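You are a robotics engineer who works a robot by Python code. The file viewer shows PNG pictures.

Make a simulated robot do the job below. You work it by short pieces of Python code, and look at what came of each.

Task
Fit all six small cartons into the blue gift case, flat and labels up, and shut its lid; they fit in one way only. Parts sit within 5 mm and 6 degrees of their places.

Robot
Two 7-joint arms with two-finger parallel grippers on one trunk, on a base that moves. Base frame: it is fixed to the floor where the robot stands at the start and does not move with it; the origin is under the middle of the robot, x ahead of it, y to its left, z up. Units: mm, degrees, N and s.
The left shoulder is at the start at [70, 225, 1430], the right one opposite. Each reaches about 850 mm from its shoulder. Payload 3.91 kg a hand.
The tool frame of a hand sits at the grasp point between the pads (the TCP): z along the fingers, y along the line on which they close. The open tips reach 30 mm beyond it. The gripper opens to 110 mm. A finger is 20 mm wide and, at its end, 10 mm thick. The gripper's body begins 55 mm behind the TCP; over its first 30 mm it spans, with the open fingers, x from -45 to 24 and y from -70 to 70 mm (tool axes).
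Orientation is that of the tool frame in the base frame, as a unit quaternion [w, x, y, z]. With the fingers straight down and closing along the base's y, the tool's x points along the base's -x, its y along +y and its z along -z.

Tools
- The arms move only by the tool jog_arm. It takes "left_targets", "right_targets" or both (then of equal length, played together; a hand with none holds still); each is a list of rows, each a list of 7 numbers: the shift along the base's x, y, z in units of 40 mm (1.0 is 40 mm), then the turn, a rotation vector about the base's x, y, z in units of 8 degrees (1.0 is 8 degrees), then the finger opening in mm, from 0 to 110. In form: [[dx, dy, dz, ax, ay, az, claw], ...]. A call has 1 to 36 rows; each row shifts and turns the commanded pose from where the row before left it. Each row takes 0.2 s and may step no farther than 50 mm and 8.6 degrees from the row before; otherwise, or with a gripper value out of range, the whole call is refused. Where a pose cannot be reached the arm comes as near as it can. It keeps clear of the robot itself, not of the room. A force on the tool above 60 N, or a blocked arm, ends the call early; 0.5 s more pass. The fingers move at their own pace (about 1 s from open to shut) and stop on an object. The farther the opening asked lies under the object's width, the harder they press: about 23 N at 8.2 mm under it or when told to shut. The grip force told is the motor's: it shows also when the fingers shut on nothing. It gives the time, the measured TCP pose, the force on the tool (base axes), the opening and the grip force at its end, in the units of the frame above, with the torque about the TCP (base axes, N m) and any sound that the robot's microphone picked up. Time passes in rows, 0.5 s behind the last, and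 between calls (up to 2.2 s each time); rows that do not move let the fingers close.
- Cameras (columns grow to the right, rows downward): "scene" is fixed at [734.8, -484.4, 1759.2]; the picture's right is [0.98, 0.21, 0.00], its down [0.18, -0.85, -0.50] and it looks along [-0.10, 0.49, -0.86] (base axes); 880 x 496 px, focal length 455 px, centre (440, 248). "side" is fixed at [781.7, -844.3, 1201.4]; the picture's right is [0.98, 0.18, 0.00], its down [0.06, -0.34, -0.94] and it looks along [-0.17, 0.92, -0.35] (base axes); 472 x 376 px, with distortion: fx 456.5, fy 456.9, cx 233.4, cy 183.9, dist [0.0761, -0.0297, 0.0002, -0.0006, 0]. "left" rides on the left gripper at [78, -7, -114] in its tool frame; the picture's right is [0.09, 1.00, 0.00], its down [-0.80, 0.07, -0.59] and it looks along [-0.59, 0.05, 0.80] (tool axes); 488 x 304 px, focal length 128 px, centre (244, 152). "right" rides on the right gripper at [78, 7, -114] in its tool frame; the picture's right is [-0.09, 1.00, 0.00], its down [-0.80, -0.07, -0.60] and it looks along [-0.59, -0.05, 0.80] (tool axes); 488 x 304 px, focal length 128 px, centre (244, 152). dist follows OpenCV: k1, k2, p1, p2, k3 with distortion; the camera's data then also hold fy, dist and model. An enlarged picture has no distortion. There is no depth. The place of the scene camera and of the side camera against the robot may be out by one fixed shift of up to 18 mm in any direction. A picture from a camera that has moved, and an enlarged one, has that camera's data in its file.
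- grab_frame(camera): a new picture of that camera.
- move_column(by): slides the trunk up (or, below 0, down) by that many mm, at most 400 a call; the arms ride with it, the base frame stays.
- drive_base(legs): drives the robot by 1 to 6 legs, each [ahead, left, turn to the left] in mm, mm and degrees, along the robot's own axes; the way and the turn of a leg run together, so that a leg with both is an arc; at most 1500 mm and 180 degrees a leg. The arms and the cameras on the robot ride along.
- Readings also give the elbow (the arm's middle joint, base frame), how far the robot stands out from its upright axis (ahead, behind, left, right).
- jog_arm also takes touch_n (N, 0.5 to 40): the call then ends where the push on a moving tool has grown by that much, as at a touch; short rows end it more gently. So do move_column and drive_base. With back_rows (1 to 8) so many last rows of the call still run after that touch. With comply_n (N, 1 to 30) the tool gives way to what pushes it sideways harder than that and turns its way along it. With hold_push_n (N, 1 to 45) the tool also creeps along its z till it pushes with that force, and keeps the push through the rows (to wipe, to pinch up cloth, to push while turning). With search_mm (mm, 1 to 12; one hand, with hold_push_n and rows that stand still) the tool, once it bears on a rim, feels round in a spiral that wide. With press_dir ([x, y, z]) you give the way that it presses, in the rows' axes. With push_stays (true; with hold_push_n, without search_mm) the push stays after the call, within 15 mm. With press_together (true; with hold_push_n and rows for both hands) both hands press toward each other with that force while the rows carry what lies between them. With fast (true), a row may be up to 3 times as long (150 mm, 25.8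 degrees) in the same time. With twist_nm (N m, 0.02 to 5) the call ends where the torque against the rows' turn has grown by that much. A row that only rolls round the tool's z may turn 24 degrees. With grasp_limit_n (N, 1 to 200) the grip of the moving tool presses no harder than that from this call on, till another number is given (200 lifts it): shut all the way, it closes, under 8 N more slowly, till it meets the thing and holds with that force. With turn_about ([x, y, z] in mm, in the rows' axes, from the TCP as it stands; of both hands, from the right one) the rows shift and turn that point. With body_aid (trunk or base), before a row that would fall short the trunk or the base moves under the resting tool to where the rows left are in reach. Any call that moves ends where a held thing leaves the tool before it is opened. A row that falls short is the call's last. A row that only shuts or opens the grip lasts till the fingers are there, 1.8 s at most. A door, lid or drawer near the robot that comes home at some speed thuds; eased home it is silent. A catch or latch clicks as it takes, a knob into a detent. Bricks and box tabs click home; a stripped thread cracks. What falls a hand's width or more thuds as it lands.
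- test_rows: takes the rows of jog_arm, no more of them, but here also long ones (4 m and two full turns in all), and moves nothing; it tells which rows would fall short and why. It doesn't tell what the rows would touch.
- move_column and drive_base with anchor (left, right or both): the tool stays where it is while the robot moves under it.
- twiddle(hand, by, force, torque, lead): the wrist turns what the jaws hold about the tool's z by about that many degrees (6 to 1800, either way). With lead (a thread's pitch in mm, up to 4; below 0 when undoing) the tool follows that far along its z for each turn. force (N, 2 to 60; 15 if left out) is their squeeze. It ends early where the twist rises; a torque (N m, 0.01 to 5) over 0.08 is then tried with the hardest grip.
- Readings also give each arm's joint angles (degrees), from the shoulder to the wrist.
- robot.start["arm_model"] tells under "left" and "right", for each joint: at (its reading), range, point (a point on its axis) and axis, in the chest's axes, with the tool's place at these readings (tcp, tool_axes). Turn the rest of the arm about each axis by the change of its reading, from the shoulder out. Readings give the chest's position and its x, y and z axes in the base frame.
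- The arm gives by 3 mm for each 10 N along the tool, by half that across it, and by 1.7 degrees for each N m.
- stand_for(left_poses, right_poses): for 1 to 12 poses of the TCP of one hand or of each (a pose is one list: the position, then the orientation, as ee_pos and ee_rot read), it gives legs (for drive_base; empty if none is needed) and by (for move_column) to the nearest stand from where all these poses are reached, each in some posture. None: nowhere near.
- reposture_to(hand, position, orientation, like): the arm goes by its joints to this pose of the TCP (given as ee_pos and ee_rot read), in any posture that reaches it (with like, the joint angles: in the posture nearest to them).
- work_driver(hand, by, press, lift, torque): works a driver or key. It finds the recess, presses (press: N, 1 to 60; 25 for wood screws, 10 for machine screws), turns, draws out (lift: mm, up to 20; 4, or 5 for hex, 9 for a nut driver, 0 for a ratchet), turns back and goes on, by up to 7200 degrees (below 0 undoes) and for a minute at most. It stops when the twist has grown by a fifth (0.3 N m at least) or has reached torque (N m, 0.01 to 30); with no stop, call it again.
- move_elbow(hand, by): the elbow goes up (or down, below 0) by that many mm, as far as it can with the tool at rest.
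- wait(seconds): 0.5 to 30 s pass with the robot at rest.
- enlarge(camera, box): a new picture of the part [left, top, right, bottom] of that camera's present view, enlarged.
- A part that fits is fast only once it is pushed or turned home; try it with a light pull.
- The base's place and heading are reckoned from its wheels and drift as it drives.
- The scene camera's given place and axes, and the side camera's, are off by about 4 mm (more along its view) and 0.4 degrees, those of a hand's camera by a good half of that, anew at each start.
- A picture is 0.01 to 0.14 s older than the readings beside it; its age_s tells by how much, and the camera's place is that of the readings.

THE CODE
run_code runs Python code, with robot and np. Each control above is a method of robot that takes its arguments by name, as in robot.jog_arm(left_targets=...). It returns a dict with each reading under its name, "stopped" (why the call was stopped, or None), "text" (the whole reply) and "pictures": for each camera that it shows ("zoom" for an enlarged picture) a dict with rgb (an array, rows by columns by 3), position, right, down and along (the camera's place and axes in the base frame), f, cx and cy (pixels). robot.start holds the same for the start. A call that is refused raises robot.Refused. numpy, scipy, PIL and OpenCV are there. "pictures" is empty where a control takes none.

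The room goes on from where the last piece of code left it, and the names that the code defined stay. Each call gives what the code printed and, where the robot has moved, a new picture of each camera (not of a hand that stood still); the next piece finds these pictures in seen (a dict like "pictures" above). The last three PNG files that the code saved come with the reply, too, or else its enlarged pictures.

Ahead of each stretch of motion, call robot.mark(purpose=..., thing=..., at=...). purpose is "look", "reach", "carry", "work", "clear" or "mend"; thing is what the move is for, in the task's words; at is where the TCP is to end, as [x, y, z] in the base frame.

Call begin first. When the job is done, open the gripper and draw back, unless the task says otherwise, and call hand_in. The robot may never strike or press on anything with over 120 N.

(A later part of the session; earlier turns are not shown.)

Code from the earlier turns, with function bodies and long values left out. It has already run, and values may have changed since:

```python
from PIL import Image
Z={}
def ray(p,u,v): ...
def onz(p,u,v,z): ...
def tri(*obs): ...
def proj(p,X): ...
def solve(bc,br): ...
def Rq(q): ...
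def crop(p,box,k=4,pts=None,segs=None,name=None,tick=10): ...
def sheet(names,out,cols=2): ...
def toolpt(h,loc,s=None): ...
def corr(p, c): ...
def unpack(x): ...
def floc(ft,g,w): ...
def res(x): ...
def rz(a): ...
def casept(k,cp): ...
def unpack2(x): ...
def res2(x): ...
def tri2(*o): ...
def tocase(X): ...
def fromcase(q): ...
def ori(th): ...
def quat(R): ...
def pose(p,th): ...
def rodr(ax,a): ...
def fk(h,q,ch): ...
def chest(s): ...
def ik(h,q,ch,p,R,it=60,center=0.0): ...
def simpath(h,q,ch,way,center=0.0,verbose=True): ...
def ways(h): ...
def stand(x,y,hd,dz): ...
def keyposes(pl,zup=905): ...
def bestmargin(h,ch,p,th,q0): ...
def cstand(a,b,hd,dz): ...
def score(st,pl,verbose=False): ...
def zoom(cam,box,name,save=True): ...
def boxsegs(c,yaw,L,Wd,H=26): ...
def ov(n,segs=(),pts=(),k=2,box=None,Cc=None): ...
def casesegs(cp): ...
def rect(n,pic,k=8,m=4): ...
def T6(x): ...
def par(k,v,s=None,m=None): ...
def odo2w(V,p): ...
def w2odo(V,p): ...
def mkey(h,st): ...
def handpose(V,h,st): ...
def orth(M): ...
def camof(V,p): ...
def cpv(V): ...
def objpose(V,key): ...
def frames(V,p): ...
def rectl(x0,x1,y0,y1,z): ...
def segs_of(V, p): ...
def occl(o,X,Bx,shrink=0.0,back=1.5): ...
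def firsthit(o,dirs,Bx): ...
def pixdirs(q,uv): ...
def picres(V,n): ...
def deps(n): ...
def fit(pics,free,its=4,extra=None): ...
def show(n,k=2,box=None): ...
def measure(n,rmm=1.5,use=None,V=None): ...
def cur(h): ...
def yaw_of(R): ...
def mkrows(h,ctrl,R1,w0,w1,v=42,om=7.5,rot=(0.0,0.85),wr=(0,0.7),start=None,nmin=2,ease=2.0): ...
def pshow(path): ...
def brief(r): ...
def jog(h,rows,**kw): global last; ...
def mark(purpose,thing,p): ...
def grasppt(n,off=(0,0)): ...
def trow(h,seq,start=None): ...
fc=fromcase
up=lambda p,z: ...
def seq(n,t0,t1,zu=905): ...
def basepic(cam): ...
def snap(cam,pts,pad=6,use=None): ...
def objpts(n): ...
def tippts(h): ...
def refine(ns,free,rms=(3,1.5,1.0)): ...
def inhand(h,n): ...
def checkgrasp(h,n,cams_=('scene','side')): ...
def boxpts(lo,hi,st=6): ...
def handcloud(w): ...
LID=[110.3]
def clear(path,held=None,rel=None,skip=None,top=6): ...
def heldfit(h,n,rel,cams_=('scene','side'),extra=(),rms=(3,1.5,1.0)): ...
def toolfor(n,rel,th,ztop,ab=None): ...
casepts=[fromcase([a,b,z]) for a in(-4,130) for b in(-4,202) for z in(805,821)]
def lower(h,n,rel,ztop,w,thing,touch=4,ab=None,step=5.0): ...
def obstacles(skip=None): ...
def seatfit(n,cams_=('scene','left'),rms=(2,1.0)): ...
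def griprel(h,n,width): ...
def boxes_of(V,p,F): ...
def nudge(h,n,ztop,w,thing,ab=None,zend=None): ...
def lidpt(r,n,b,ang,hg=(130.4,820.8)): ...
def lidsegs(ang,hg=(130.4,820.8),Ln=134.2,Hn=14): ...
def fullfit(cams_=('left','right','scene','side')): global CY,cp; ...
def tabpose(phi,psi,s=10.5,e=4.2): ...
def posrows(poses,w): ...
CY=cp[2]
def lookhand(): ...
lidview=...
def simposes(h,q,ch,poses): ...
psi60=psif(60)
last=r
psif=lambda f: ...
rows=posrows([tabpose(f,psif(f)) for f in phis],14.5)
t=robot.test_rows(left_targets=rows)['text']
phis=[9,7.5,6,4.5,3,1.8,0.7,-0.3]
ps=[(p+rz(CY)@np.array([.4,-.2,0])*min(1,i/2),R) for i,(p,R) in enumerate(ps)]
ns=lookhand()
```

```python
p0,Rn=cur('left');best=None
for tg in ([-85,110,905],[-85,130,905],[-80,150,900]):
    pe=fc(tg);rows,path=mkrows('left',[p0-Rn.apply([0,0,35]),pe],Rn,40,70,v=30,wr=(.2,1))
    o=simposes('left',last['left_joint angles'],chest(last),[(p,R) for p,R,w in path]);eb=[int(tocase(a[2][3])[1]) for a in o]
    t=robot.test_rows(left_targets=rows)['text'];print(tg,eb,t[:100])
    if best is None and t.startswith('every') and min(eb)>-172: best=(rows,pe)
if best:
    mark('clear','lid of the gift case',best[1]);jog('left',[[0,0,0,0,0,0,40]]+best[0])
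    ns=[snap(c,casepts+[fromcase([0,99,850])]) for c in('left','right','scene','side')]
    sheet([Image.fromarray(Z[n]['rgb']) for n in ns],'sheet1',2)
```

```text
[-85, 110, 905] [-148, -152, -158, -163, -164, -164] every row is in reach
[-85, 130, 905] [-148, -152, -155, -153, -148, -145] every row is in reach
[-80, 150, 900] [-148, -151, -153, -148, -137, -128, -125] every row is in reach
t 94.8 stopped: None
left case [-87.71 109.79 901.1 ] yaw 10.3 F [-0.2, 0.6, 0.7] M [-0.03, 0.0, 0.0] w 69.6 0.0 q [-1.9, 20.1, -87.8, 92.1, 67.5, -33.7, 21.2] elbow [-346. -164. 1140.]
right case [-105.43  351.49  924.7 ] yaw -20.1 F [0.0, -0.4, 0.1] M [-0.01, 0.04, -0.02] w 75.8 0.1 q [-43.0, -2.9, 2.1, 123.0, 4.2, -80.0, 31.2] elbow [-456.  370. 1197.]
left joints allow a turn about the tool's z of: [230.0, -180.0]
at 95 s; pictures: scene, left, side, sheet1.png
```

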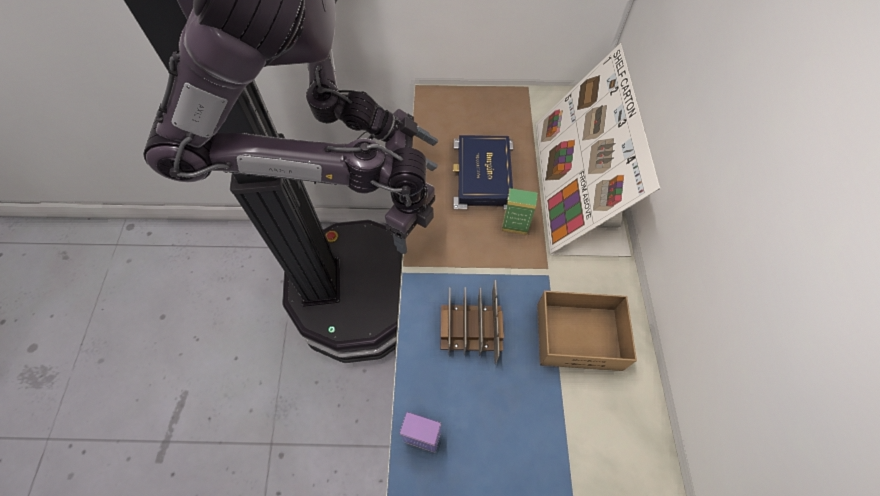

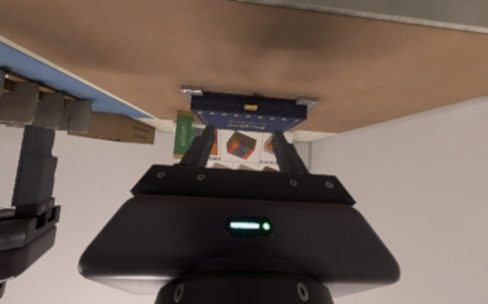

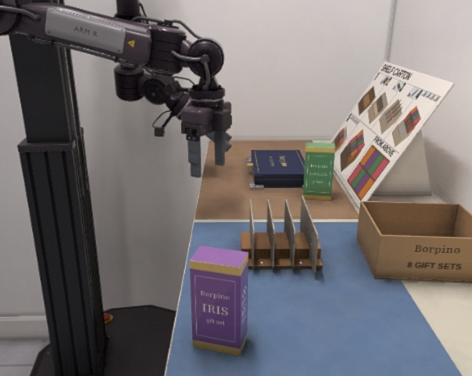

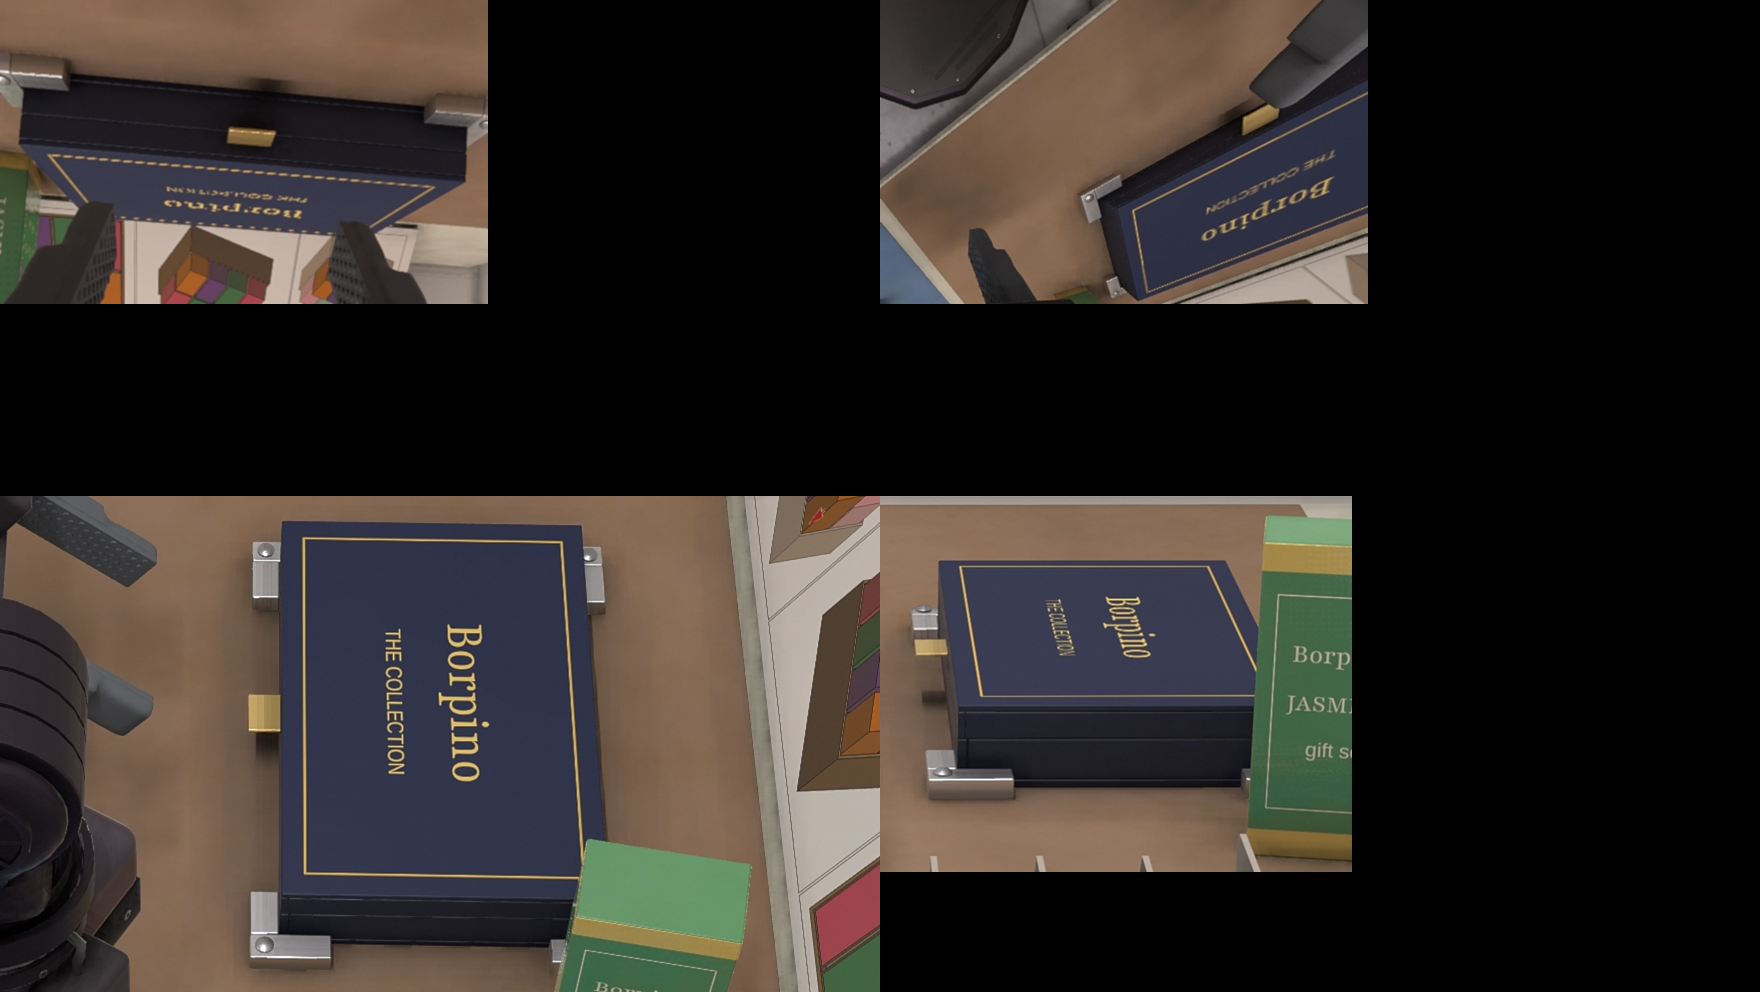

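Request:
hand_in()

```text
Handed in.
```

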